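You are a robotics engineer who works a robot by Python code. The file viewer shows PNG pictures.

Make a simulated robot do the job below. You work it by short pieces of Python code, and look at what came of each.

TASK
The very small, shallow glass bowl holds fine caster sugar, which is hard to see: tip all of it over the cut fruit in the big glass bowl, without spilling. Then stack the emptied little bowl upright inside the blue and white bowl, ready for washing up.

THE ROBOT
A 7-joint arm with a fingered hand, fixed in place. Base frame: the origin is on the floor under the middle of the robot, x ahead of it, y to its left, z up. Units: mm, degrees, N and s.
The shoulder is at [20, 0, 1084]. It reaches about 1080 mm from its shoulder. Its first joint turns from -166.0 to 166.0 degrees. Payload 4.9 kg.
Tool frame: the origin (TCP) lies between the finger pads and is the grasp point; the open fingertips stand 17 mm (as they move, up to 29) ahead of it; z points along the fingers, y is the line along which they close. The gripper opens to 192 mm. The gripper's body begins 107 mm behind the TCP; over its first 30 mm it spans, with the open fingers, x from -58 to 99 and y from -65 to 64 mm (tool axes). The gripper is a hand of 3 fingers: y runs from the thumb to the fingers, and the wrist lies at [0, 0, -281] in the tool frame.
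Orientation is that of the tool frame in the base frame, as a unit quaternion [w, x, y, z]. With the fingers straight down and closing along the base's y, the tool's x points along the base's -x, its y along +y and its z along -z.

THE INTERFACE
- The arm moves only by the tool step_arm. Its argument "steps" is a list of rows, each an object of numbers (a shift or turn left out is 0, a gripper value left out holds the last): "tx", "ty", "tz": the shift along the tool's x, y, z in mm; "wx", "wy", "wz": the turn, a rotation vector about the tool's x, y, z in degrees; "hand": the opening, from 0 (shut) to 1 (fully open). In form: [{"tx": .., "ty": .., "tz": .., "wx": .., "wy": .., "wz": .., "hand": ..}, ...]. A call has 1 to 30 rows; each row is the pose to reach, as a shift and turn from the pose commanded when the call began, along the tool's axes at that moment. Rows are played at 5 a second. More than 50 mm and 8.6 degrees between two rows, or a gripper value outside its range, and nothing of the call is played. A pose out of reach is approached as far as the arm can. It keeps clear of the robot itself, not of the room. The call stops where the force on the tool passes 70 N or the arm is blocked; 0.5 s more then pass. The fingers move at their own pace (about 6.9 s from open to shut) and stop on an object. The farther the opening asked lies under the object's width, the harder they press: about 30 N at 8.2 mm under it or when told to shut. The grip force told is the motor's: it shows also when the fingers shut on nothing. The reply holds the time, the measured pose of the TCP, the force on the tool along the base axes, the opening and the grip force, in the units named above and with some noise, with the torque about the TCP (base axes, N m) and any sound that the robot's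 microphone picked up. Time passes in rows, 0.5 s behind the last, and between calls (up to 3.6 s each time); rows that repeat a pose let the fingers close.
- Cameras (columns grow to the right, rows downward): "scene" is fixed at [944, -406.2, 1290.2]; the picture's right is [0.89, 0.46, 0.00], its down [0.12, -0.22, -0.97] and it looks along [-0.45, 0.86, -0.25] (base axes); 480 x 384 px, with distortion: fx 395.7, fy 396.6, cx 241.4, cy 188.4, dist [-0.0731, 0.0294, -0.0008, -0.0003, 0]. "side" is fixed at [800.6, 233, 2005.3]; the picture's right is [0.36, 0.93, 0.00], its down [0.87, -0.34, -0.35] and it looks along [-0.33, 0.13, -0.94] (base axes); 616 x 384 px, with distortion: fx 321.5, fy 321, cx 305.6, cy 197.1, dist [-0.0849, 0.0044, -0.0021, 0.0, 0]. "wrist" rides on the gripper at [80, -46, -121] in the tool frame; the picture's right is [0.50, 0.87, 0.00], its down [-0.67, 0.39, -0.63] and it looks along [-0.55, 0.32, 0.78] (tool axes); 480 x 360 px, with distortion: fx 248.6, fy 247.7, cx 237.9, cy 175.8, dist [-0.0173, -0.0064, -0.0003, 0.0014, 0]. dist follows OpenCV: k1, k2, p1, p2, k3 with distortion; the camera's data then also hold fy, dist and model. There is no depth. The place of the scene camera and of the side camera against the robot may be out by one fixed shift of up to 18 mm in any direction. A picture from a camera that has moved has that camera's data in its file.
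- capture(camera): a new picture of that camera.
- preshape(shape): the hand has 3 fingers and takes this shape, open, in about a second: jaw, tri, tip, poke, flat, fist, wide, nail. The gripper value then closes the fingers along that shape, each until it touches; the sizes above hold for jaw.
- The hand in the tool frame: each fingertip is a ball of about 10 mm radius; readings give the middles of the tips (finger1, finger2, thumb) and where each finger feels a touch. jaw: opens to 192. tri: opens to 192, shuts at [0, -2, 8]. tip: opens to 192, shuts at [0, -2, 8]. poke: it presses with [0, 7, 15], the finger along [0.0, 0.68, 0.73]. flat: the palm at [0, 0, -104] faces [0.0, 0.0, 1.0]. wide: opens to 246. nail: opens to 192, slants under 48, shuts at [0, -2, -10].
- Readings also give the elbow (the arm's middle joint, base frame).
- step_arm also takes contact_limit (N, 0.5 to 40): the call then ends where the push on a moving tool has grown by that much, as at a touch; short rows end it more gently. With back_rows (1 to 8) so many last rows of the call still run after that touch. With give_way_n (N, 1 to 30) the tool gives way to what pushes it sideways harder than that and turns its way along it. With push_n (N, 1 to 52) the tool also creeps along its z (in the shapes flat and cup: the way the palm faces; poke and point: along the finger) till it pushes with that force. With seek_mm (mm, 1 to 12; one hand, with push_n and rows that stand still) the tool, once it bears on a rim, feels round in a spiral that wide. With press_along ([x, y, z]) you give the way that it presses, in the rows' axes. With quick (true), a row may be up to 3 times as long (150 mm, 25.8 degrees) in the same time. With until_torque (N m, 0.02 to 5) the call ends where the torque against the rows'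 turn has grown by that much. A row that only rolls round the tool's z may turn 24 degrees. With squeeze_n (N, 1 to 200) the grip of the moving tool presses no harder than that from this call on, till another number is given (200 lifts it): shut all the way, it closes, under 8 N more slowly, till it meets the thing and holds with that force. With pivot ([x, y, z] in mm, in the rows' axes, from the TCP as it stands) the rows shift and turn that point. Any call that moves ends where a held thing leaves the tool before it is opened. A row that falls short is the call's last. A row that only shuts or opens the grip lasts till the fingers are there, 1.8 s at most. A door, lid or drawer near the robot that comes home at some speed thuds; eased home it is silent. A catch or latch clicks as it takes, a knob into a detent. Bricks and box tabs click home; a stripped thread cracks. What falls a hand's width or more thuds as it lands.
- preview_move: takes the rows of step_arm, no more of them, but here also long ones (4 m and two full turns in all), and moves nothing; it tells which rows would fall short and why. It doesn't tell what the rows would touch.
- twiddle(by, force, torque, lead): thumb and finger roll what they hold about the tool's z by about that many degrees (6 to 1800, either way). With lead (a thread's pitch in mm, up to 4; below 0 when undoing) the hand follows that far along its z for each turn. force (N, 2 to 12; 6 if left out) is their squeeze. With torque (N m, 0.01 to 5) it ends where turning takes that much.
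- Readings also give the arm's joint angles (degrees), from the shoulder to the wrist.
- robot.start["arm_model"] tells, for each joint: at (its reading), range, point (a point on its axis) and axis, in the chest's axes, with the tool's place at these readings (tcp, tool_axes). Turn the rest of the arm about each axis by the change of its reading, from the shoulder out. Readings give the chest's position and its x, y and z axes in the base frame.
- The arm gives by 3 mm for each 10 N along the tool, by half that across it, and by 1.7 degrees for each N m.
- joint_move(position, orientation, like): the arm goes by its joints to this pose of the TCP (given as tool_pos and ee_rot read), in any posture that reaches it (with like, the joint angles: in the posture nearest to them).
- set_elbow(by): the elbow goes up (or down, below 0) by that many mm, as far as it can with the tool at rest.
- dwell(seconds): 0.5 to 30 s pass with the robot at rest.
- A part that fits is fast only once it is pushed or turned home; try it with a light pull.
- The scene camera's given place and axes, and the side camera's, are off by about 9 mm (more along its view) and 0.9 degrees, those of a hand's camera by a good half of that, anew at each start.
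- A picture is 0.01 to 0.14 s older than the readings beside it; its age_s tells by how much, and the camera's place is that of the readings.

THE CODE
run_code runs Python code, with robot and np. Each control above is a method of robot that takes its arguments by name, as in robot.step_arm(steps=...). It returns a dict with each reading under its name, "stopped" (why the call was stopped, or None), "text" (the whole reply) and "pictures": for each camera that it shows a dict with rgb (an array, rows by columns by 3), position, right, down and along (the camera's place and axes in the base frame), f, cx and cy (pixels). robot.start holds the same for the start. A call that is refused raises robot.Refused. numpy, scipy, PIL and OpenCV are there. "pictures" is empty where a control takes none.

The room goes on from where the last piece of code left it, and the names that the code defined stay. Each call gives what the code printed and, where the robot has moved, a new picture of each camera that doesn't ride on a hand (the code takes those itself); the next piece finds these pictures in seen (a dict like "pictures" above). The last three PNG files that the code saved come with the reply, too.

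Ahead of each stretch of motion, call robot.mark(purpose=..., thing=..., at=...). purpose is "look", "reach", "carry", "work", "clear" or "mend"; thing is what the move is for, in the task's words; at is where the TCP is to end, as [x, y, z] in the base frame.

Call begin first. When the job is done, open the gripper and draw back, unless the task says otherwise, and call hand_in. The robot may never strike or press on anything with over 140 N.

Request:
begin()

```text
The code runs in /workdir/runs/start0.
t: 0.0
tool_pos: [81.8, 438.6, 1272.4]
ee_rot: [0.0, 0.0, 1.0, 0.0]
ft_force: [1.2, 0.1, 1.2]
moment: [0.05, 0.03, 0.0]
grip_width: 191.7
grasp_force: 0.1
shape: jaw
fingertips: [[90.5, 52.8, 7.9], [-90.9, 52.7, 8.0], [-0.2, -105.9, 8.0]]
joint angles: [-90.8, -1.7, 0.1, 82.2, 0.0, 99.4, 0.8]
elbow: [20.5, 32.0, 1444.2]
chest position: [1.0, -0.5, 1083.6]
chest axes: [[1.0, 0.0, 0.0], [0.0, 1.0, -0.0001], [0.0, 0.0001, 1.0]]
at 0 s; pictures: scene, side
```

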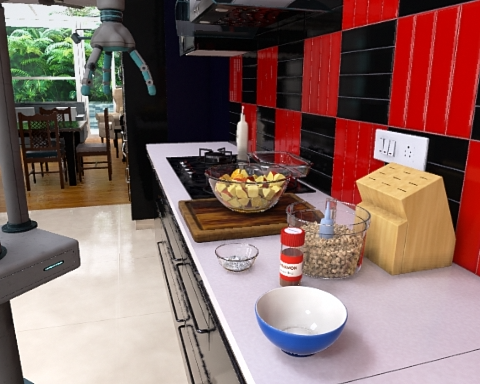

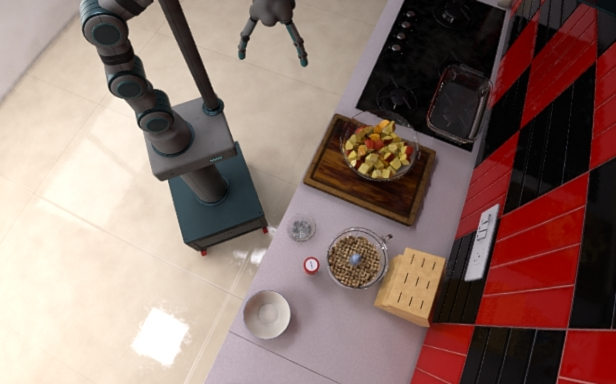

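```python
import numpy as np, cv2
from PIL import Image
s=robot.start
print(s.keys())
print(s['arm_model'])
for k,p in s['pictures'].items():
    print(k,{a:b for a,b in p.items() if a!='rgb'})
def crop(rgb,box,sc,name):
    im=Image.fromarray(np.asarray(rgb).astype(np.uint8)).crop(box)
    im=im.resize((im.width*sc,im.height*sc),Image.BICUBIC); im.save(name)
crop(s['pictures']['scene']['rgb'],(160,120,400,380),4,'a.png')
crop(s['pictures']['side']['rgb'],(220,90,460,350),4,'b.png')
w=robot.capture(camera='wrist')
print(w.keys()); print(w['text'])
p=w['pictures']['wrist'];print({a:b for a,b in p.items() if a!='rgb'})
crop(p['rgb'],(0,0,480,360),2,'c.png')
```

```text
dict_keys(['stopped', 'text', 't', 'tool_pos', 'ee_rot', 'ft_force', 'moment', 'grip_width', 'grasp_force', 'shape', 'fingertips', 'joint angles', 'elbow', 'chest position', 'chest axes', 'pictures', 'arm_model'])
{'at': [-90.76, -1.75, 0.08, 82.25, -0.01, 99.43, 0.75], 'range': [[-164.0, 164.0], [-84.0, 118.0], [-26.0, 95.0], [2.0, 147.0], [-164.0, 164.0], [-115.0, 115.0], [-172.0, 172.0]], 'point': [[20.0, -0.1, -173.2], [20.0, -0.1, 0.2], [20.1, -5.6, 181.0], [19.6, 28.7, 363.0], [17.9, 155.2, 424.1], [82.4, 438.6, 471.1], [82.4, 438.6, 401.1]], 'axis': [[0.0, 0.0001, -1.0], [-0.9999, -0.0132, 0.0], [-0.9999, -0.0132, 0.0], [-0.9999, -0.0132, 0.0], [-0.013, 0.9864, 0.1639], [-0.9999, -0.0132, -0.0001], [0.0001, 0.0, -1.0]], 'slides': [False, False, False, False, False, False, False], 'tcp': [82.5, 438.6, 189.9], 'tool_axes': [[-1.0, 0.0, -0.0001], [0.0, 1.0, 0.0], [0.0001, 0.0, -1.0]]}
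scene {'position': array([ 944. , -406.2, 1290.2]), 'right': array([0.8854, 0.4648, 0.    ]), 'down': array([ 0.1176, -0.2241, -0.9674]), 'along': array([-0.4496,  0.8566, -0.2531]), 'f': 395.7, 'cx': 241.4, 'cy': 188.4, 'fy': 396.6, 'dist': array([-0.0731,  0.0294, -0.0008, -0.0003,  0.    ]), 'model': 'radial', 'age_s': 0.096}
wrist {'position': array([   2.5,  392.8, 1394.6]), 'right': array([-5.001e-01,  8.659e-01, -1.000e-04]), 'down': array([0.6711, 0.3877, 0.6319]), 'along': array([ 0.5472,  0.316 , -0.775 ]), 'f': 248.6, 'cx': 237.9, 'cy': 175.8, 'fy': 247.7, 'dist': array([-0.0173, -0.0064, -0.0003,  0.0014,  0.    ]), 'model': 'radial', 'age_s': 0.084}
side {'position': array([ 800.6,  233. , 2005.3]), 'right': array([0.3599, 0.933 , 0.    ]), 'down': array([ 0.8742, -0.3373, -0.3492]), 'along': array([-0.3258,  0.1257, -0.937 ]), 'f': 321.5, 'cx': 305.6, 'cy': 197.1, 'fy': 321.0, 'dist': array([-0.0849,  0.0044, -0.0021,  0.    ,  0.    ]), 'model': 'radial', 'age_s': 0.071}
dict_keys(['stopped', 'text', 'taken', 'pictures'])
taken
{'position': array([   2.5,  392.8, 1394.6]), 'right': array([-5.001e-01,  8.659e-01, -1.000e-04]), 'down': array([0.6711, 0.3877, 0.6319]), 'along': array([ 0.5472,  0.316 , -0.775 ]), 'f': 248.6, 'cx': 237.9, 'cy': 175.8, 'fy': 247.7, 'dist': array([-0.0173, -0.0064, -0.0003,  0.0014,  0.    ]), 'model': 'radial', 'age_s': 0.084}
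at 0 s; pictures: a.png, b.png, c.png
```

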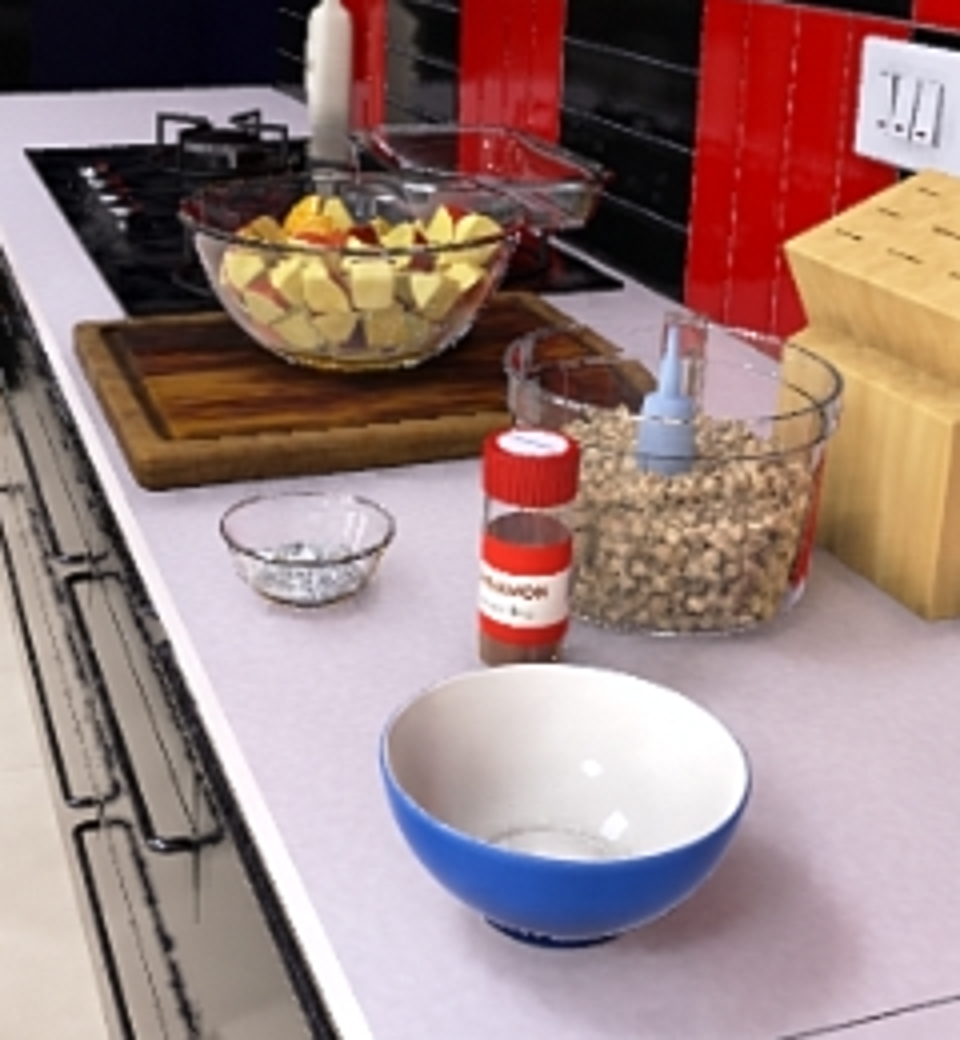

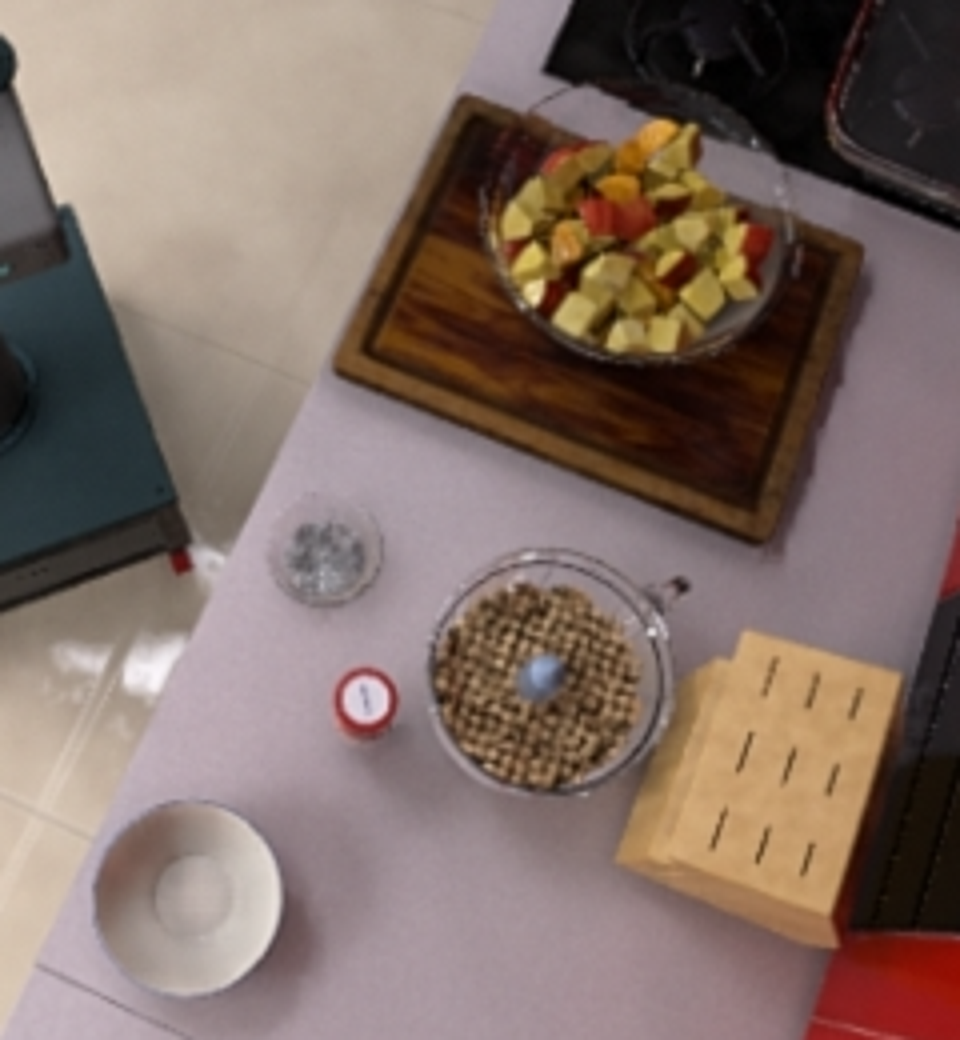

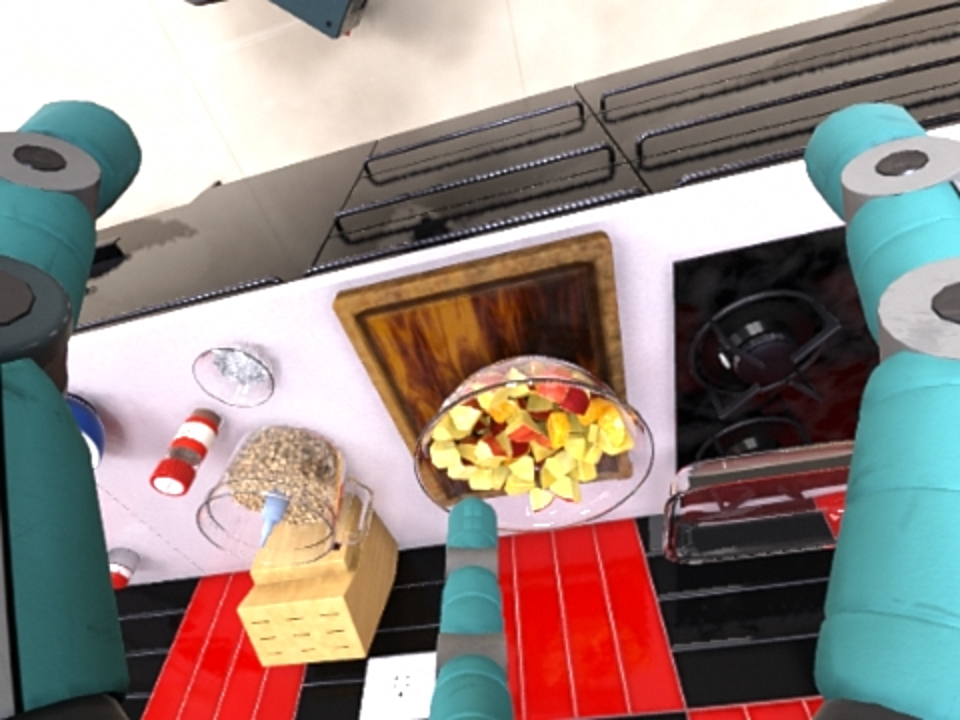

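```python
P0=dict(s['pictures']); P0['wrist']=p
def K(c): return np.array([[c['f'],0,c['cx']],[0,c['fy'],c['cy']],[0,0,1.]])
def Rc(c):
    R=np.array([c['right'],c['down'],c['along']],float); u,_,vt=np.linalg.svd(R); return u@vt
def proj(c,X):
    X=np.atleast_2d(np.array(X,float)); Xc=(X-c['position'])@Rc(c).T
    uv,_=cv2.projectPoints(Xc,np.zeros(3),np.zeros(3),K(c),np.array(c['dist'],float)); return uv[:,0]
def ray(c,uv):
    n=cv2.undistortPoints(np.array(uv,float).reshape(-1,1,2),K(c),np.array(c['dist'],float))[:,0]
    d=np.c_[n,np.ones(len(n))]@Rc(c); return d/np.linalg.norm(d,axis=1)[:,None]
def onz(c,uv,z):
    d=ray(c,uv); t=(z-c['position'][2])/d[:,2]; return c['position']+d*t[:,None]
def tri(obs):
    A=np.zeros((3,3));b=np.zeros(3)
    for c,uv in obs:
        d=ray(c,uv)[0];M=np.eye(3)-np.outer(d,d);A+=M;b+=M@c['position']
    X=np.linalg.solve(A,b)
    return X,[np.round(proj(c,X)[0]-uv,1) for c,uv in obs]
def cropg(rgb,box,sc,name,pts=None,step=10):
    im=Image.fromarray(np.asarray(rgb).astype(np.uint8)).crop(box)
    a=np.array(im.resize((im.width*sc,im.height*sc),Image.BICUBIC))
    for x in range((box[0]//step+1)*step,box[2],step):
        X=int((x-box[0]+.5)*sc); cv2.line(a,(X,0),(X,8),(0,255,0),1); cv2.putText(a,str(x),(X-12,20),0,0.4,(0,160,0),1)
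    for y in range((box[1]//step+1)*step,box[3],step):
        Y=int((y-box[1]+.5)*sc); cv2.line(a,(0,Y),(8,Y),(0,255,0),1); cv2.putText(a,str(y),(10,Y+4),0,0.4,(0,160,0),1)
    if pts is not None:
        for u,v in pts:
            if abs(u)<5000 and abs(v)<5000: cv2.circle(a,(int((u-box[0]+.5)*sc),int((v-box[1]+.5)*sc)),1,(0,255,0),-1)
    Image.fromarray(a).save(name)
cropg(P0['scene']['rgb'],(205,230,275,285),14,'a.png')
cropg(P0['side']['rgb'],(275,205,330,255),16,'b.png')
cropg(P0['wrist']['rgb'],(85,160,150,215),14,'c.png')
print(tri([(P0['scene'],(236.6,251)),(P0['side'],(301,227)),(P0['wrist'],(116,188))]))
print(tri([(P0['scene'],(301,310)),(P0['side'],(266.6,314))]))
print(tri([(P0['scene'],(292.4,230.3)),(P0['side'],(311,264.5)),(P0['wrist'],(84,242.5))]))
print(tri([(P0['scene'],(248,172.5)),(P0['side'],(379,145)),(P0['wrist'],(267,226))]))
```

```text
(array([531.5413836 , 331.1931957 , 920.97531028]), [array([-5. , -0.3]), array([3.1, 1.8]), array([-1.3,  0.1])])
(array([762.84338161, 122.62941058, 948.74017134]), [array([-5.7, -1. ]), array([1.6, 2.4])])
(array([ 675.88461607,  309.81549607, 1005.00209753]), [array([-4.3, -0.7]), array([3.3, 1.9]), array([-1.8, -0.8])])
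(array([ 376.51928054,  685.35616846, 1016.42697192]), [array([-5.1,  1.3]), array([3.3, 1.4]), array([-1.2,  2.4])])
at 0 s; pictures: a.png, b.png, c.png
```

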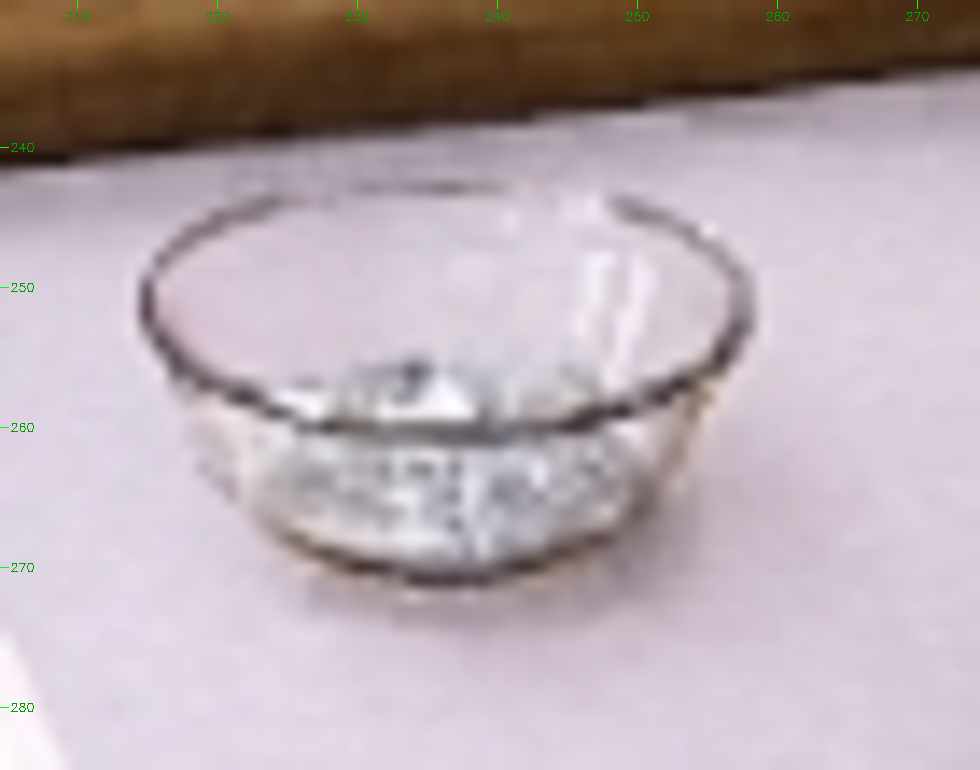

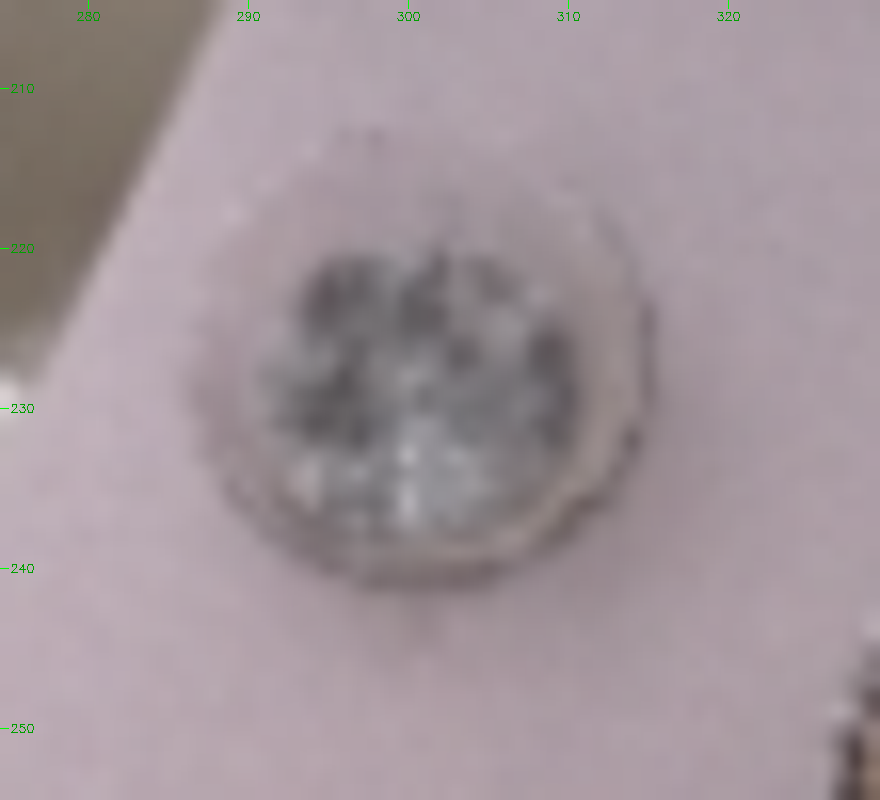

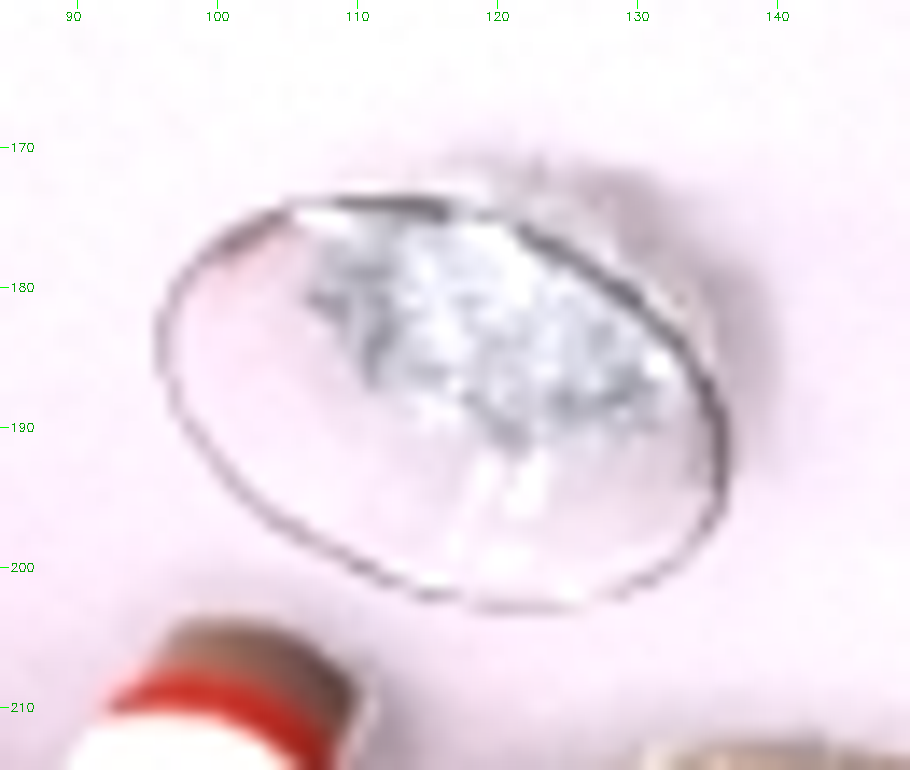

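```python
from scipy.spatial.transform import Rotation as Ro
def Rq(q): return Ro.from_quat([q[1],q[2],q[3],q[0]]).as_matrix()
T0=np.array(s['tool_pos']);R0=Rq(s['ee_rot'])
tips=T0+np.array(s['fingertips'])@R0.T
print(tips)
for k in P0: print(k,proj(P0[k],tips))
cropg(P0['scene']['rgb'],(70,10,170,110),9,'a.png',proj(P0['scene'],tips))
cropg(P0['side']['rgb'],(225,0,325,80),10,'b.png',proj(P0['side'],tips))
cropg(P0['wrist']['rgb'],(0,0,480,360),3,'c.png',proj(P0['wrist'],tips),step=20)
```

```text
[[  -8.7  491.4 1264.5]
 [ 172.7  491.3 1264.4]
 [  82.   332.7 1264.4]]
scene [[102.87389032  94.45814683]
 [148.3453408   94.72580465]
 [ 81.92322577  96.19815661]]
wrist [[415.58790373  75.6790347 ]
 [238.13302004 252.79552219]
 [ 59.35020047  74.39678931]]
side [[289.66493679  27.06817826]
 [310.71117487  68.51377869]
 [249.92406904  61.65782249]]
at 0 s; pictures: a.png, b.png, c.png
```

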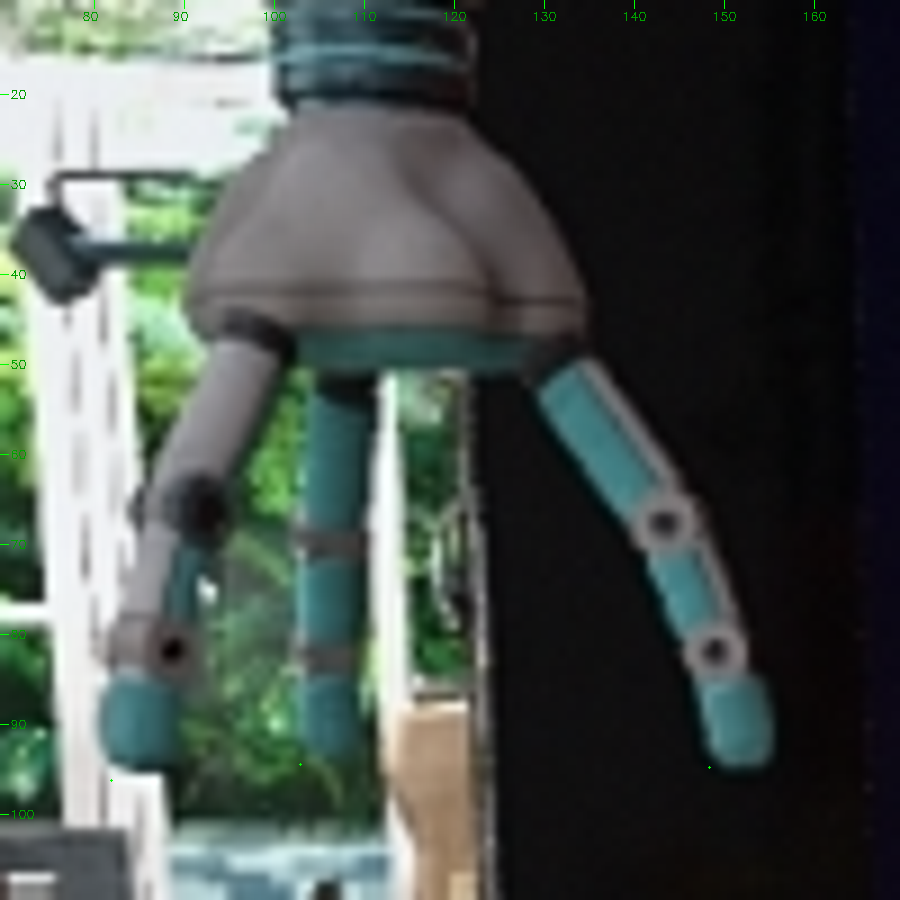

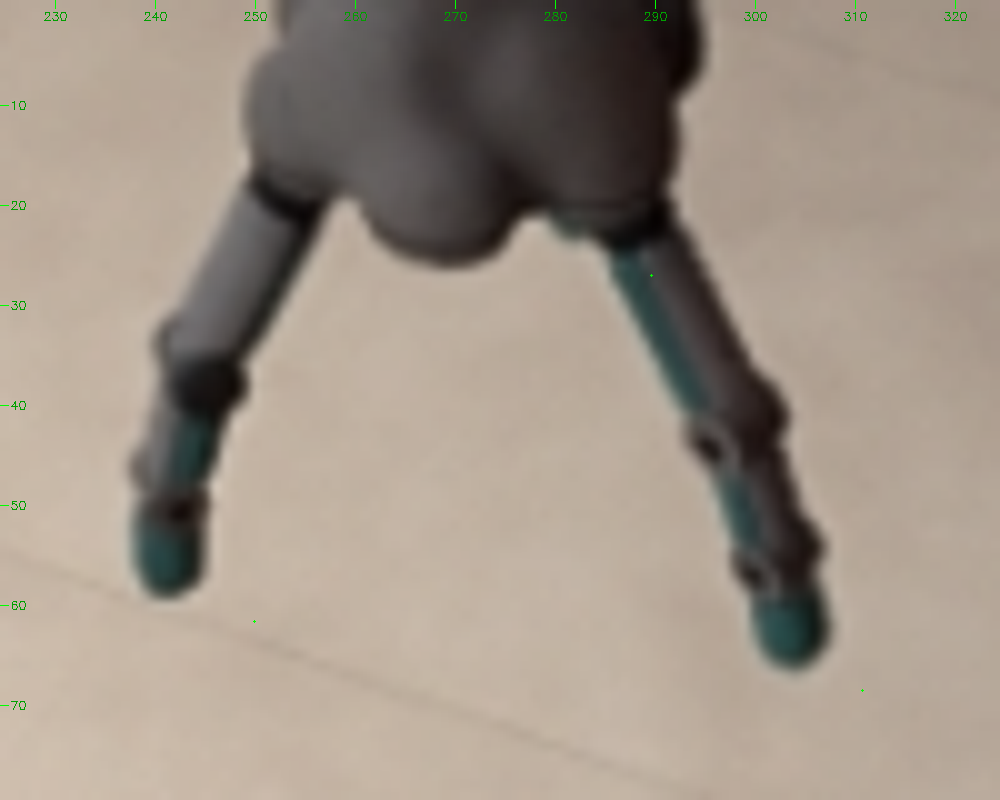

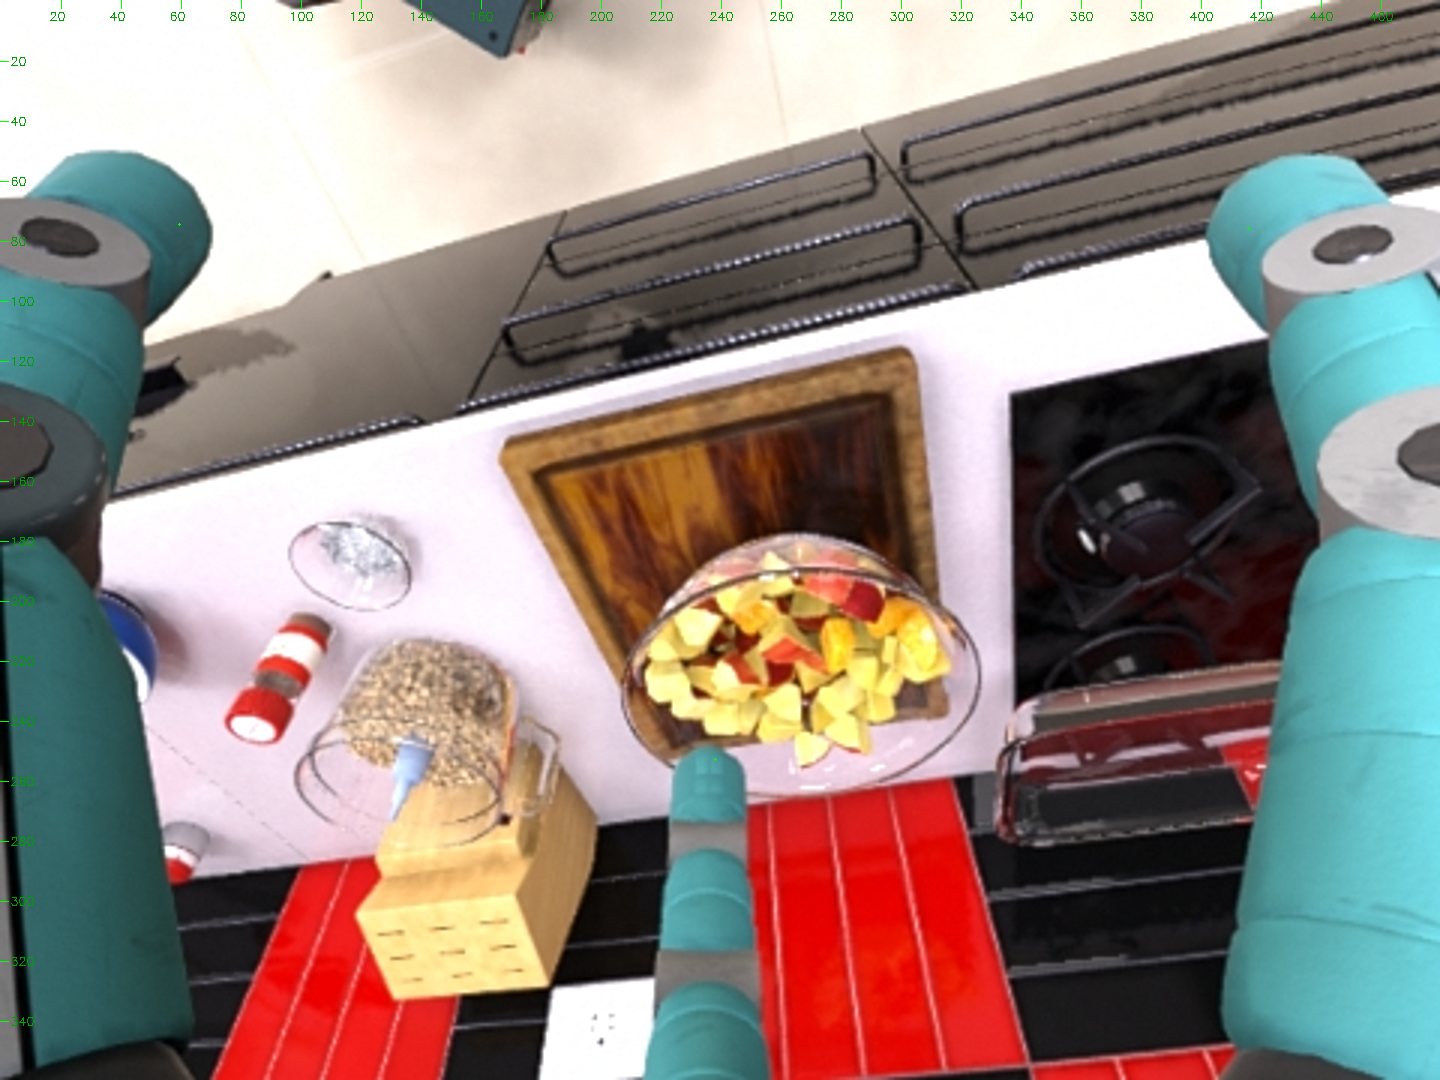

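```python
cropg(P0['scene']['rgb'],(140,130,330,260),7,'a.png')
cropg(P0['side']['rgb'],(290,80,490,240),6,'b.png')
cropg(P0['wrist']['rgb'],(155,105,350,275),6,'c.png')
```

```text
at 0 s; pictures: a.png, b.png, c.png
```

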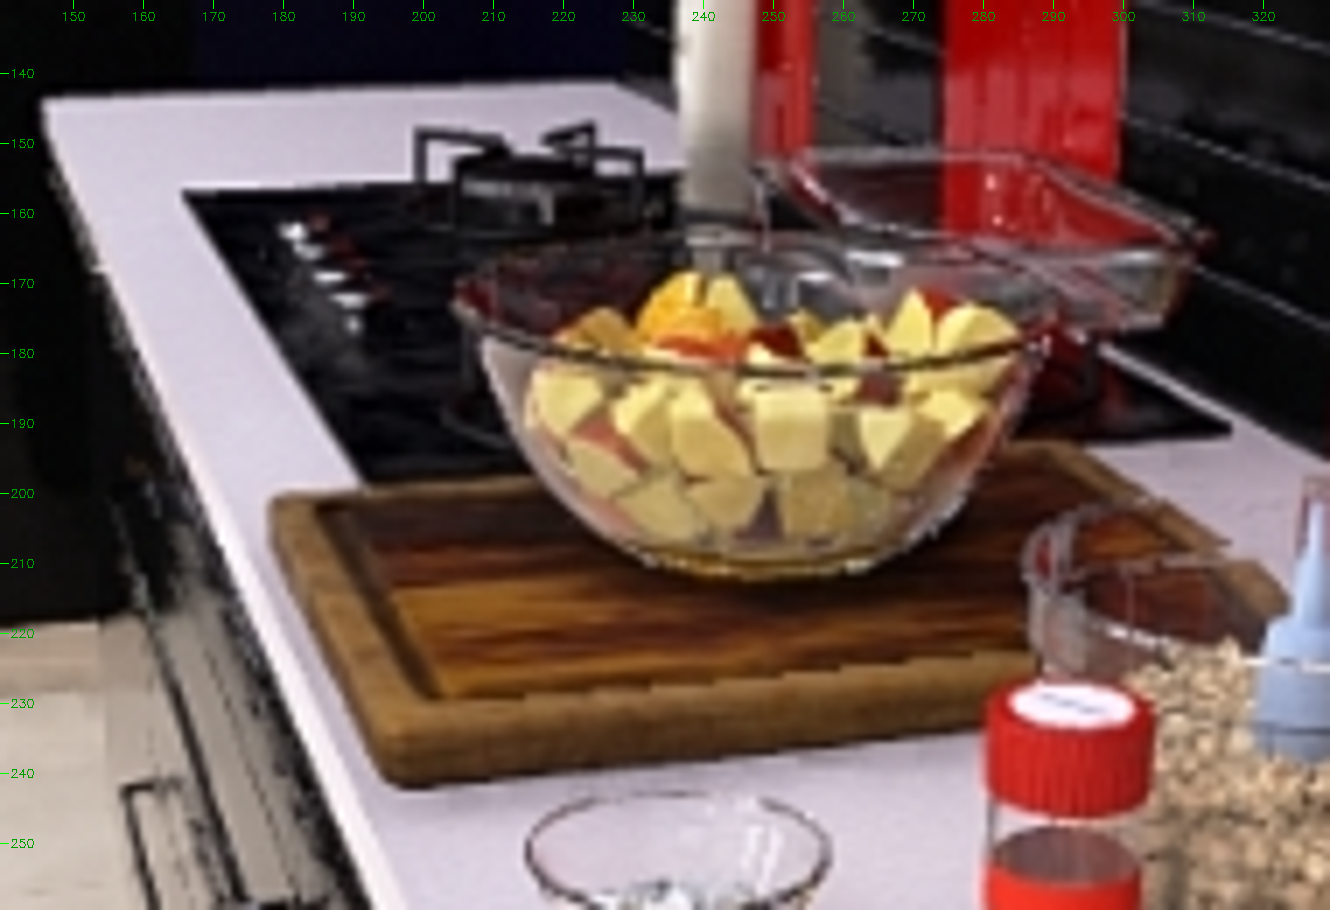

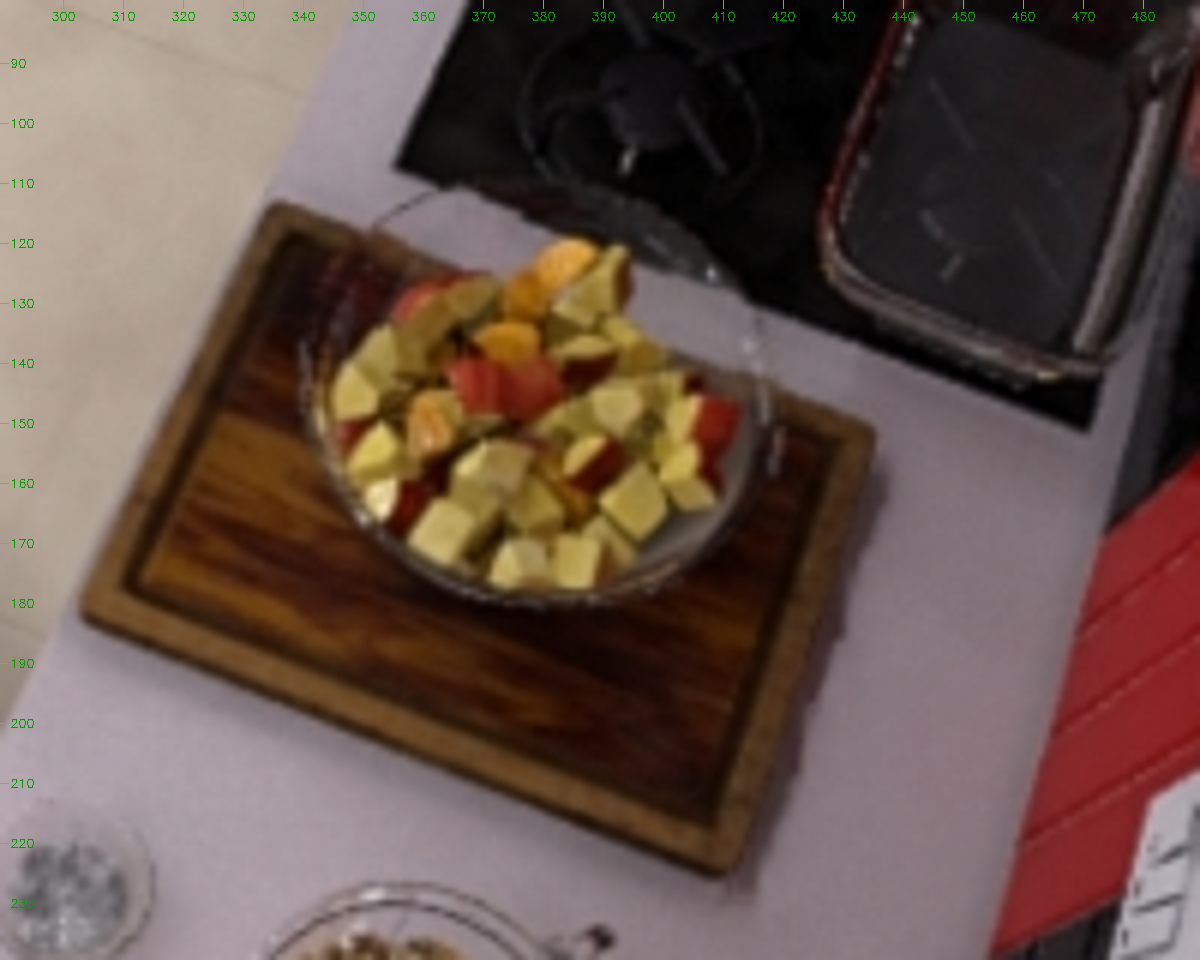

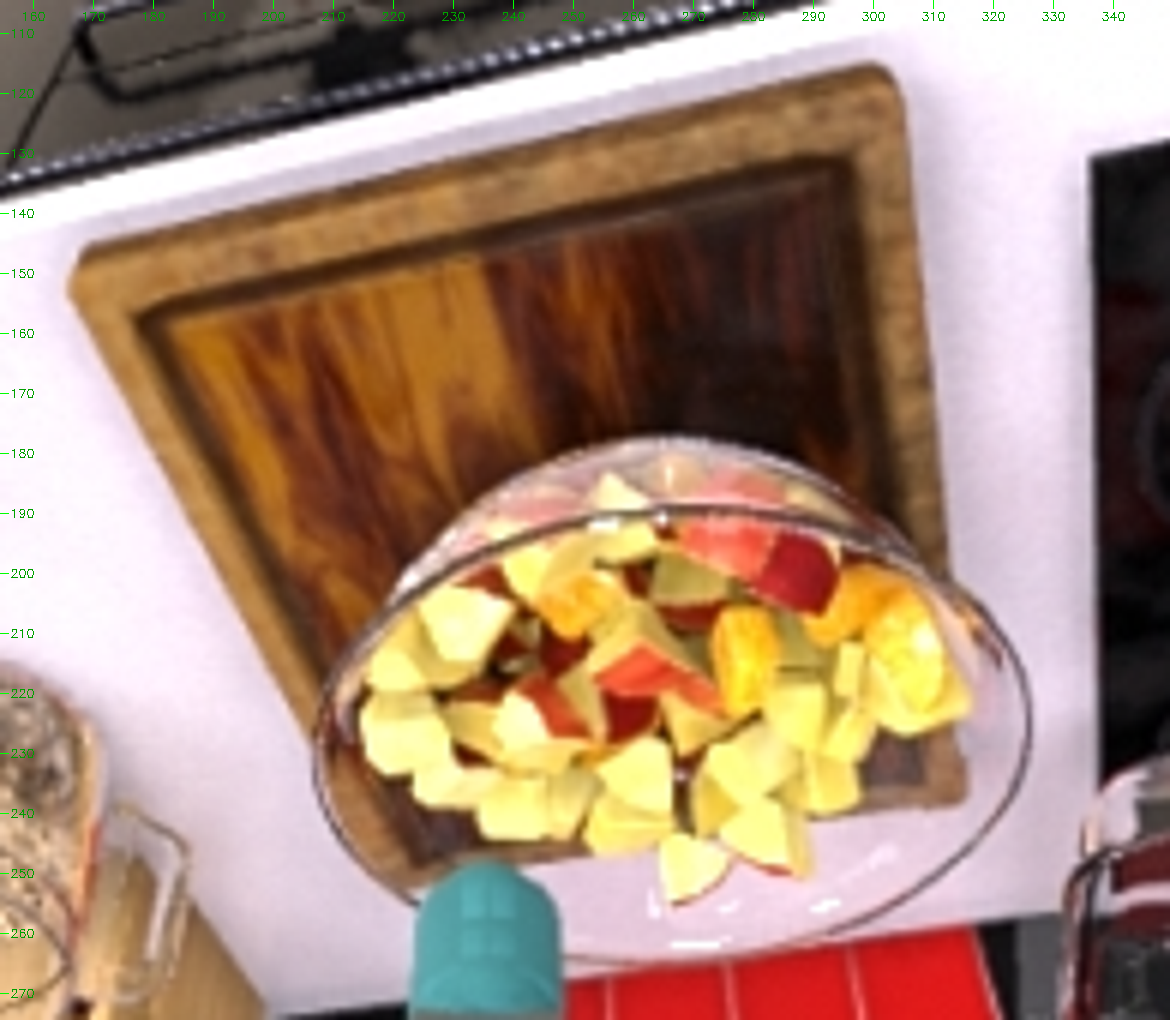

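```python
cropg(P0['scene']['rgb'],(245,155,475,370),5,'a.png')
cropg(P0['side']['rgb'],(225,210,455,350),6,'b.png')
cropg(P0['wrist']['rgb'],(30,165,210,345),6,'c.png')
```

```text
at 0 s; pictures: a.png, b.png, c.png
```

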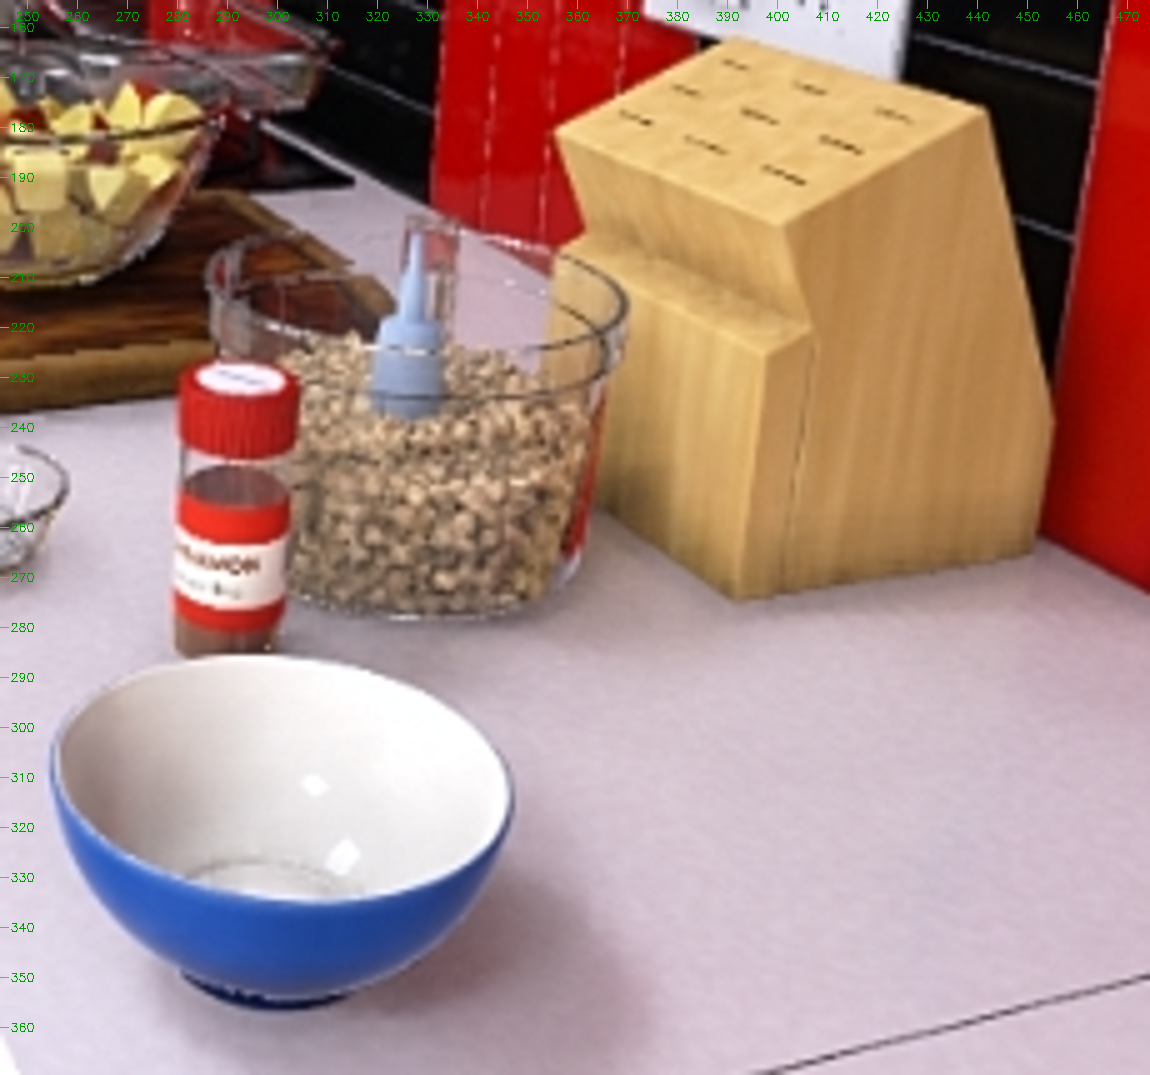

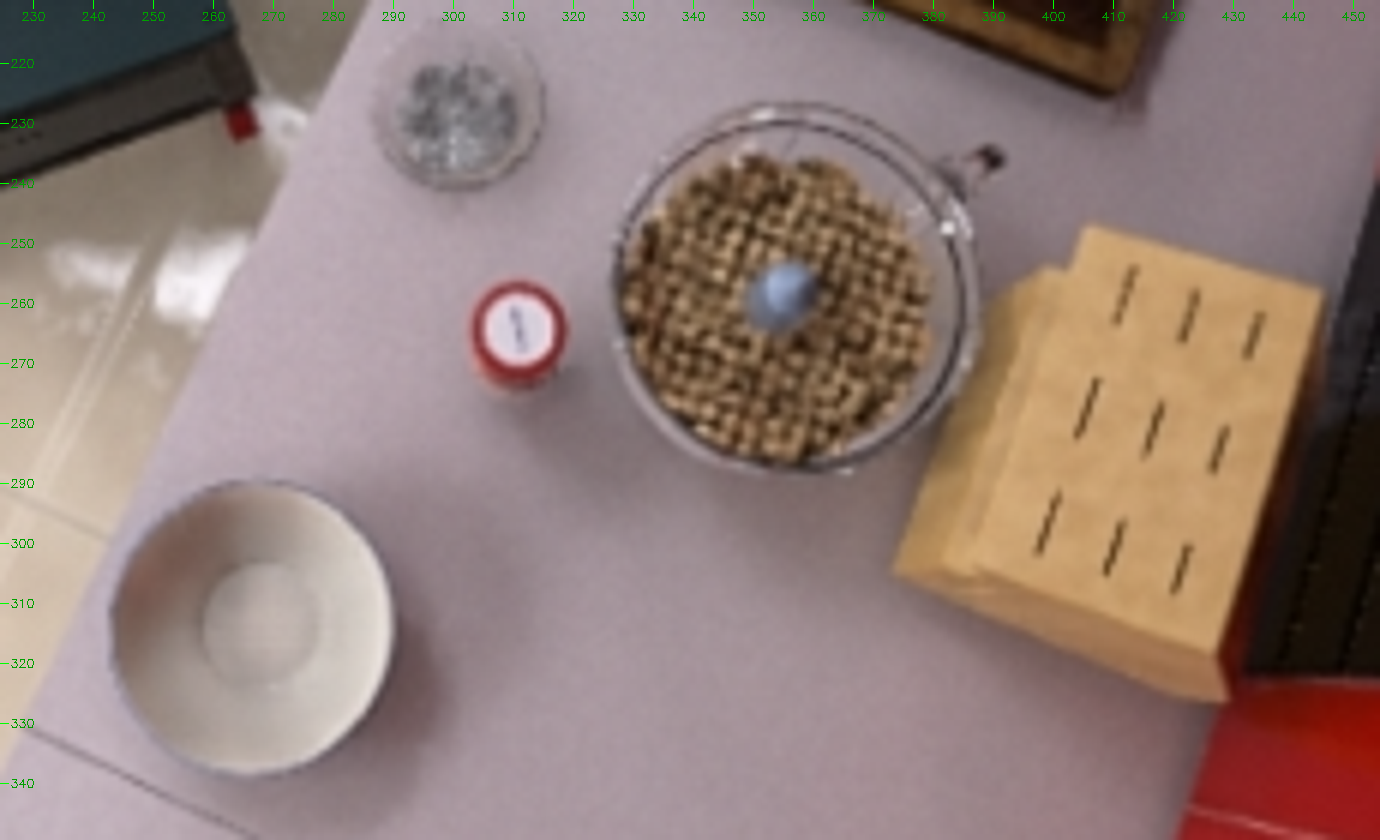

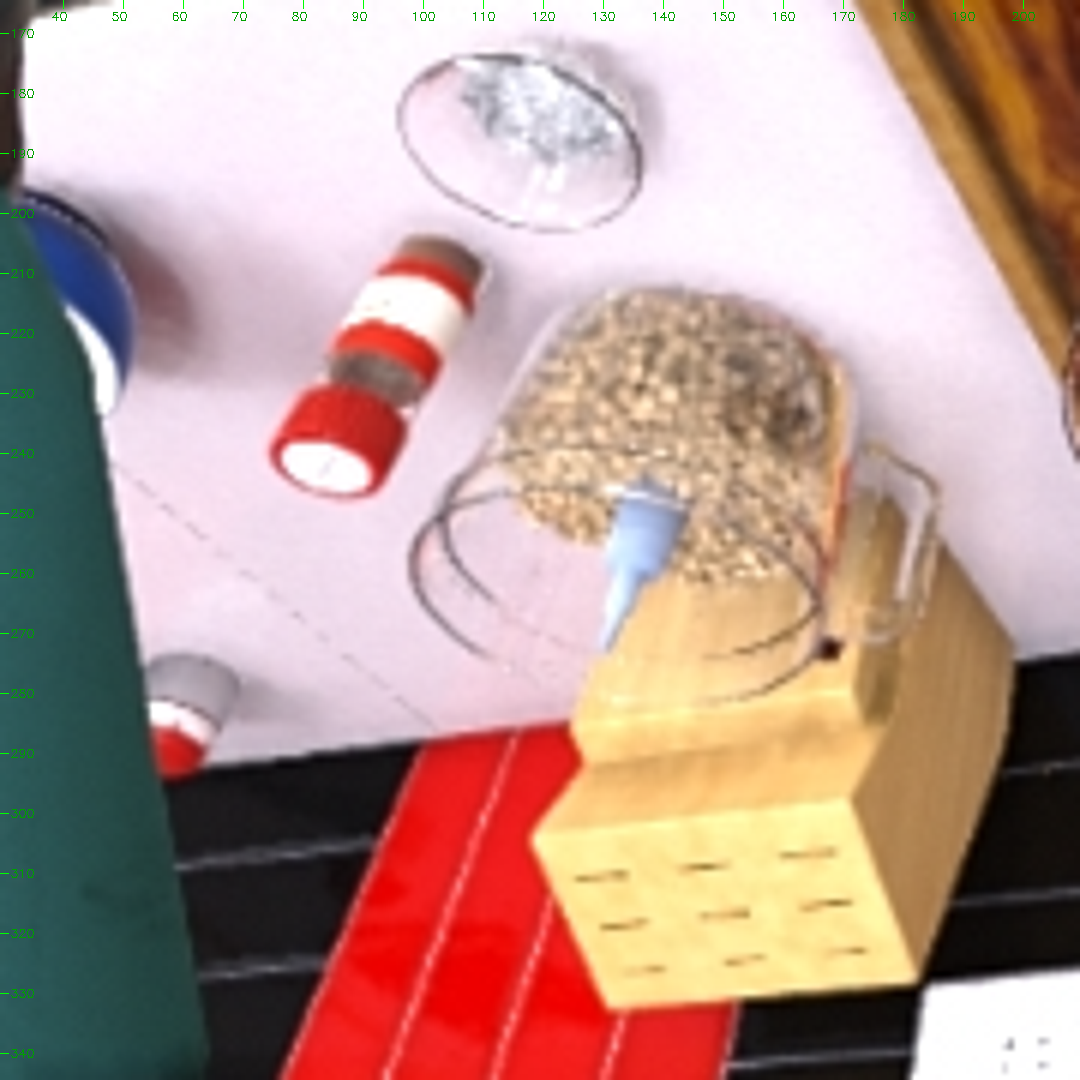

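```python
from scipy.optimize import least_squares
def cv(box,sc,pts): return np.array(pts,float).reshape(-1,2)/sc+np.array(box)-0.5
sA=lambda *p:cv((245,155),5,p); dA=lambda *p:cv((225,210),6,p); wA=lambda *p:cv((30,165),6,p)
sB=lambda *p:cv((140,130),7,p); dB=lambda *p:cv((290,80),6,p); wB=lambda *p:cv((155,105),6,p)
PT={
'kA':{'scene':sA(556,132),'side':dA(1087,225),'w0':wA(851,796)},
'kB':{'scene':sA(727,39),'side':dA(1325,291),'w0':wA(918,981)},
'kC':{'scene':sA(988,109),'side':dA(1218,655),'w0':wA(611,1010)},
'kD':{'scene':sA(781,224),'side':dA(978,567),'w0':wA(531,838)},
's0':{'scene':sA(760,116),'side':dA(1154,428),'w0':wA(725,915)},
's1':{'scene':sA(636,120),'side':dA(1125,295),'w0':wA(808,854)},
's2':{'scene':sA(785,176),'side':dA(1048,524),'w0':wA(601,877)},
's3':{'scene':sA(893,116),'side':dA(1182,568),'w0':wA(644,970)},
's4':{'scene':sA(736,66),'side':dA(1254,335),'w0':wA(843,951)},
'kbot':{'scene':sA(733,602),'side':dA(892,571)},
'cin':{'scene':sA(240,379),'side':dA(519,330),'w0':wA(326,467)},
'hob1':{'side':dB(394,165),'w0':wB(1088,157)},
'hob2':{'scene':sB(1233,428),'side':dB(1089,433)},
'spike':{'scene':sA(417,226),'w0':wA(603,652)},
}
CI={
'small':{'scene':cv((205,230),14,[(146,300),(160,258),(215,220),(270,203),(440,188),(630,208),(720,255),(748,305),(725,365),(650,402),(560,425),(440,433),(320,425),(230,395),(175,360)]),
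 'side':cv((275,205),16,[(648,340),(635,440),(580,525),(500,572),(420,583),(320,560),(240,495),(192,380),(365,135),(610,225)]),
 'w0':cv((85,160),14,[(160,345),(185,280),(250,230),(380,203),(550,245),(640,300),(705,390),(722,470),(700,540),(640,590),(530,608),(420,595),(300,535),(215,460),(175,400)])},
'big':{'scene':sB(458,295,500,330,600,356,700,369,800,372,900,366,1000,345,600,240,750,232,900,242),
 'side':dB(303,370,325,470,380,545,470,592,560,602,660,580,735,520,770,420,755,330,712,270,440,190,375,225),
 'w0':wB(318,760,335,680,400,600,500,545,600,518,700,510,800,520,900,555,1000,640,1030,720,1005,810,930,885,830,935,700,962,580,958,400,893,340,830)},
'blue':{'scene':sA(53,755,75,705,140,670,250,655,360,670,450,712,500,760,513,800,490,850,420,890,320,904,220,893,130,855,75,805),
 'side':dA(111,625,125,560,175,503,250,479,325,497,380,555,396,625,378,700,325,755,255,774,180,757,128,700)},
}
CAMT=np.array([80,-46,-121.])
VIEW={'scene':P0['scene'],'side':P0['side'],'w0':P0['wrist']}
KN=[('scene',tips[2],cv((70,10),9,(139,737))[0],0.7),('scene',tips[0],cv((70,10),9,(331,730))[0],0.7),('scene',tips[1],cv((70,10),9,(740,735))[0],0.7),
('side',tips[2],cv((225,0),10,(168,566))[0],0.7),('side',tips[1],cv((225,0),10,(793,635))[0],0.7),
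('w0',tips[2],cv((0,0),3,(135,225))[0],5),('w0',tips[0],cv((0,0),3,(1285,228))[0],5),('w0',tips[1],cv((0,0),3,(707,782))[0],3)]
def adj(c,d):
    R=Rc(c); c2=dict(c); c2['position']=c['position']+d[:3]@R
    R2=Ro.from_rotvec(np.radians(d[3:])).as_matrix().T@R
    c2['right'],c2['down'],c2['along']=R2; return c2
th=np.linspace(0,2*np.pi,361)
def circ(c4): return np.c_[c4[0]+c4[3]*np.cos(th),c4[1]+c4[3]*np.sin(th),np.full_like(th,c4[2])]
def dcurve(uv,pts):
    a=uv[:-1];b=uv[1:];ab=b-a;out=[]
    for q in pts:
        t=np.clip(((q-a)*ab).sum(1)/(ab*ab).sum(1),0,1);d=q-(a+ab*t[:,None]);n=np.linalg.norm(d,axis=1);i=n.argmin()
        out.append(n[i]*np.sign(ab[i,0]*d[i,1]-ab[i,1]*d[i,0]))
    return np.array(out)
C0={'small':[531,331,921,48],'big':[376,685,1016,125],'blue':[762,122,950,75]}
def BA(verbose=True):
    pk=list(PT);ck=list(CI)
    x0=np.r_[np.zeros(18),np.concatenate([tri([(VIEW[v],u[0]) for v,u in PT[k].items()])[0] for k in pk]),np.concatenate([C0[k] for k in ck])]
    def cams(x): return {v:adj(c,x[0:6] if v=='scene' else x[6:12] if v=='side' else x[12:18]) for v,c in VIEW.items()}
    def f(x):
        cs=cams(x);r=[x[0:6]/[10,10,13,.6,.6,.6],x[6:12]/[10,10,13,.6,.6,.6],x[12:18]/[3,3,5,.35,.35,.35]]
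        for i,k in enumerate(pk):
            for v,u in PT[k].items(): r.append((proj(cs[v],x[18+3*i:21+3*i])[0]-u[0])/0.5)
        o=18+3*len(pk)
        for i,k in enumerate(ck):
            for v,u in CI[k].items(): r.append(dcurve(proj(cs[v],circ(x[o+4*i:o+4*i+4])),u)/0.6)
        for v,X,u,sg in KN: r.append((proj(cs[v],X)[0]-u)/sg)
        return np.concatenate(r)
    R=least_squares(f,x0,loss='soft_l1',f_scale=2,x_scale='jac');x=R.x
    sd=np.sqrt(np.diag(np.linalg.inv(R.jac.T@R.jac)))
    o=18+3*len(pk)
    pts={k:x[18+3*i:21+3*i] for i,k in enumerate(pk)};cir={k:x[o+4*i:o+4*i+4] for i,k in enumerate(ck)}
    if verbose:
        print('rms',np.sqrt(np.mean(R.fun**2)),np.abs(R.fun).max());print(x[:18].reshape(3,6).round(2))
        for k in pk: print(k,pts[k].round(1))
        for i,k in enumerate(ck): print(k,cir[k].round(1),sd[o+4*i:o+4*i+4].round(1))
        for v,X,u,sg in KN: print(v,(proj(cams(x)[v],X)[0]-u).round(1))
    return x[:18].reshape(3,6),cams(x),pts,cir
np.set_printoptions(suppress=True,linewidth=150)
D,CS,PX,CR=BA()
```

```text
rms 0.6134277097183936 1.9803191743798365
[[-4.16 -0.68 -2.48 -0.39 -0.08 -0.7 ]
 [ 8.44 -1.95 13.97 -0.72  0.63  0.29]
 [ 1.94 -2.65  8.2   0.12 -0.1  -0.33]]
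kA [ 743.   596.  1049.5]
kB [ 816.   669.9 1095.6]
kC [ 943.2  545.  1097.4]
kD [ 868.8  470.8 1052.3]
s0 [ 843.9  571.3 1076.4]
s1 [ 782.8  591.8 1062.9]
s2 [ 864.2  508.5 1064.2]
s3 [ 904.2  549.8 1088.5]
s4 [ 823.7  631.1 1088. ]
kbot [868.  469.8 872.4]
cin [679.2 317.1 997.4]
hob1 [134.4 733.3 871.9]
hob2 [ 490.1 1091.   872. ]
spike [ 710.1  459.  1030. ]
small [536.2 338.4 911.9  50.4] [3.2 2.3 2.9 0.5]
big [ 383.   690.7 1015.5  138.6] [2.5 2.5 2.4 0.9]
blue [764.9 135.9 940.7  73.8] [4.6 3.6 3.2 0.6]
scene [0.4 0.6]
scene [-0.2 -0.2]
scene [-0.1  0.1]
side [ 0.4 -0.3]
side [-0.1 -0.3]
w0 [ 0.4 -1.8]
w0 [-3.1  0.4]
w0 [ 0.7 -0.9]
at 0 s; pictures: none, as the robot has not moved
```

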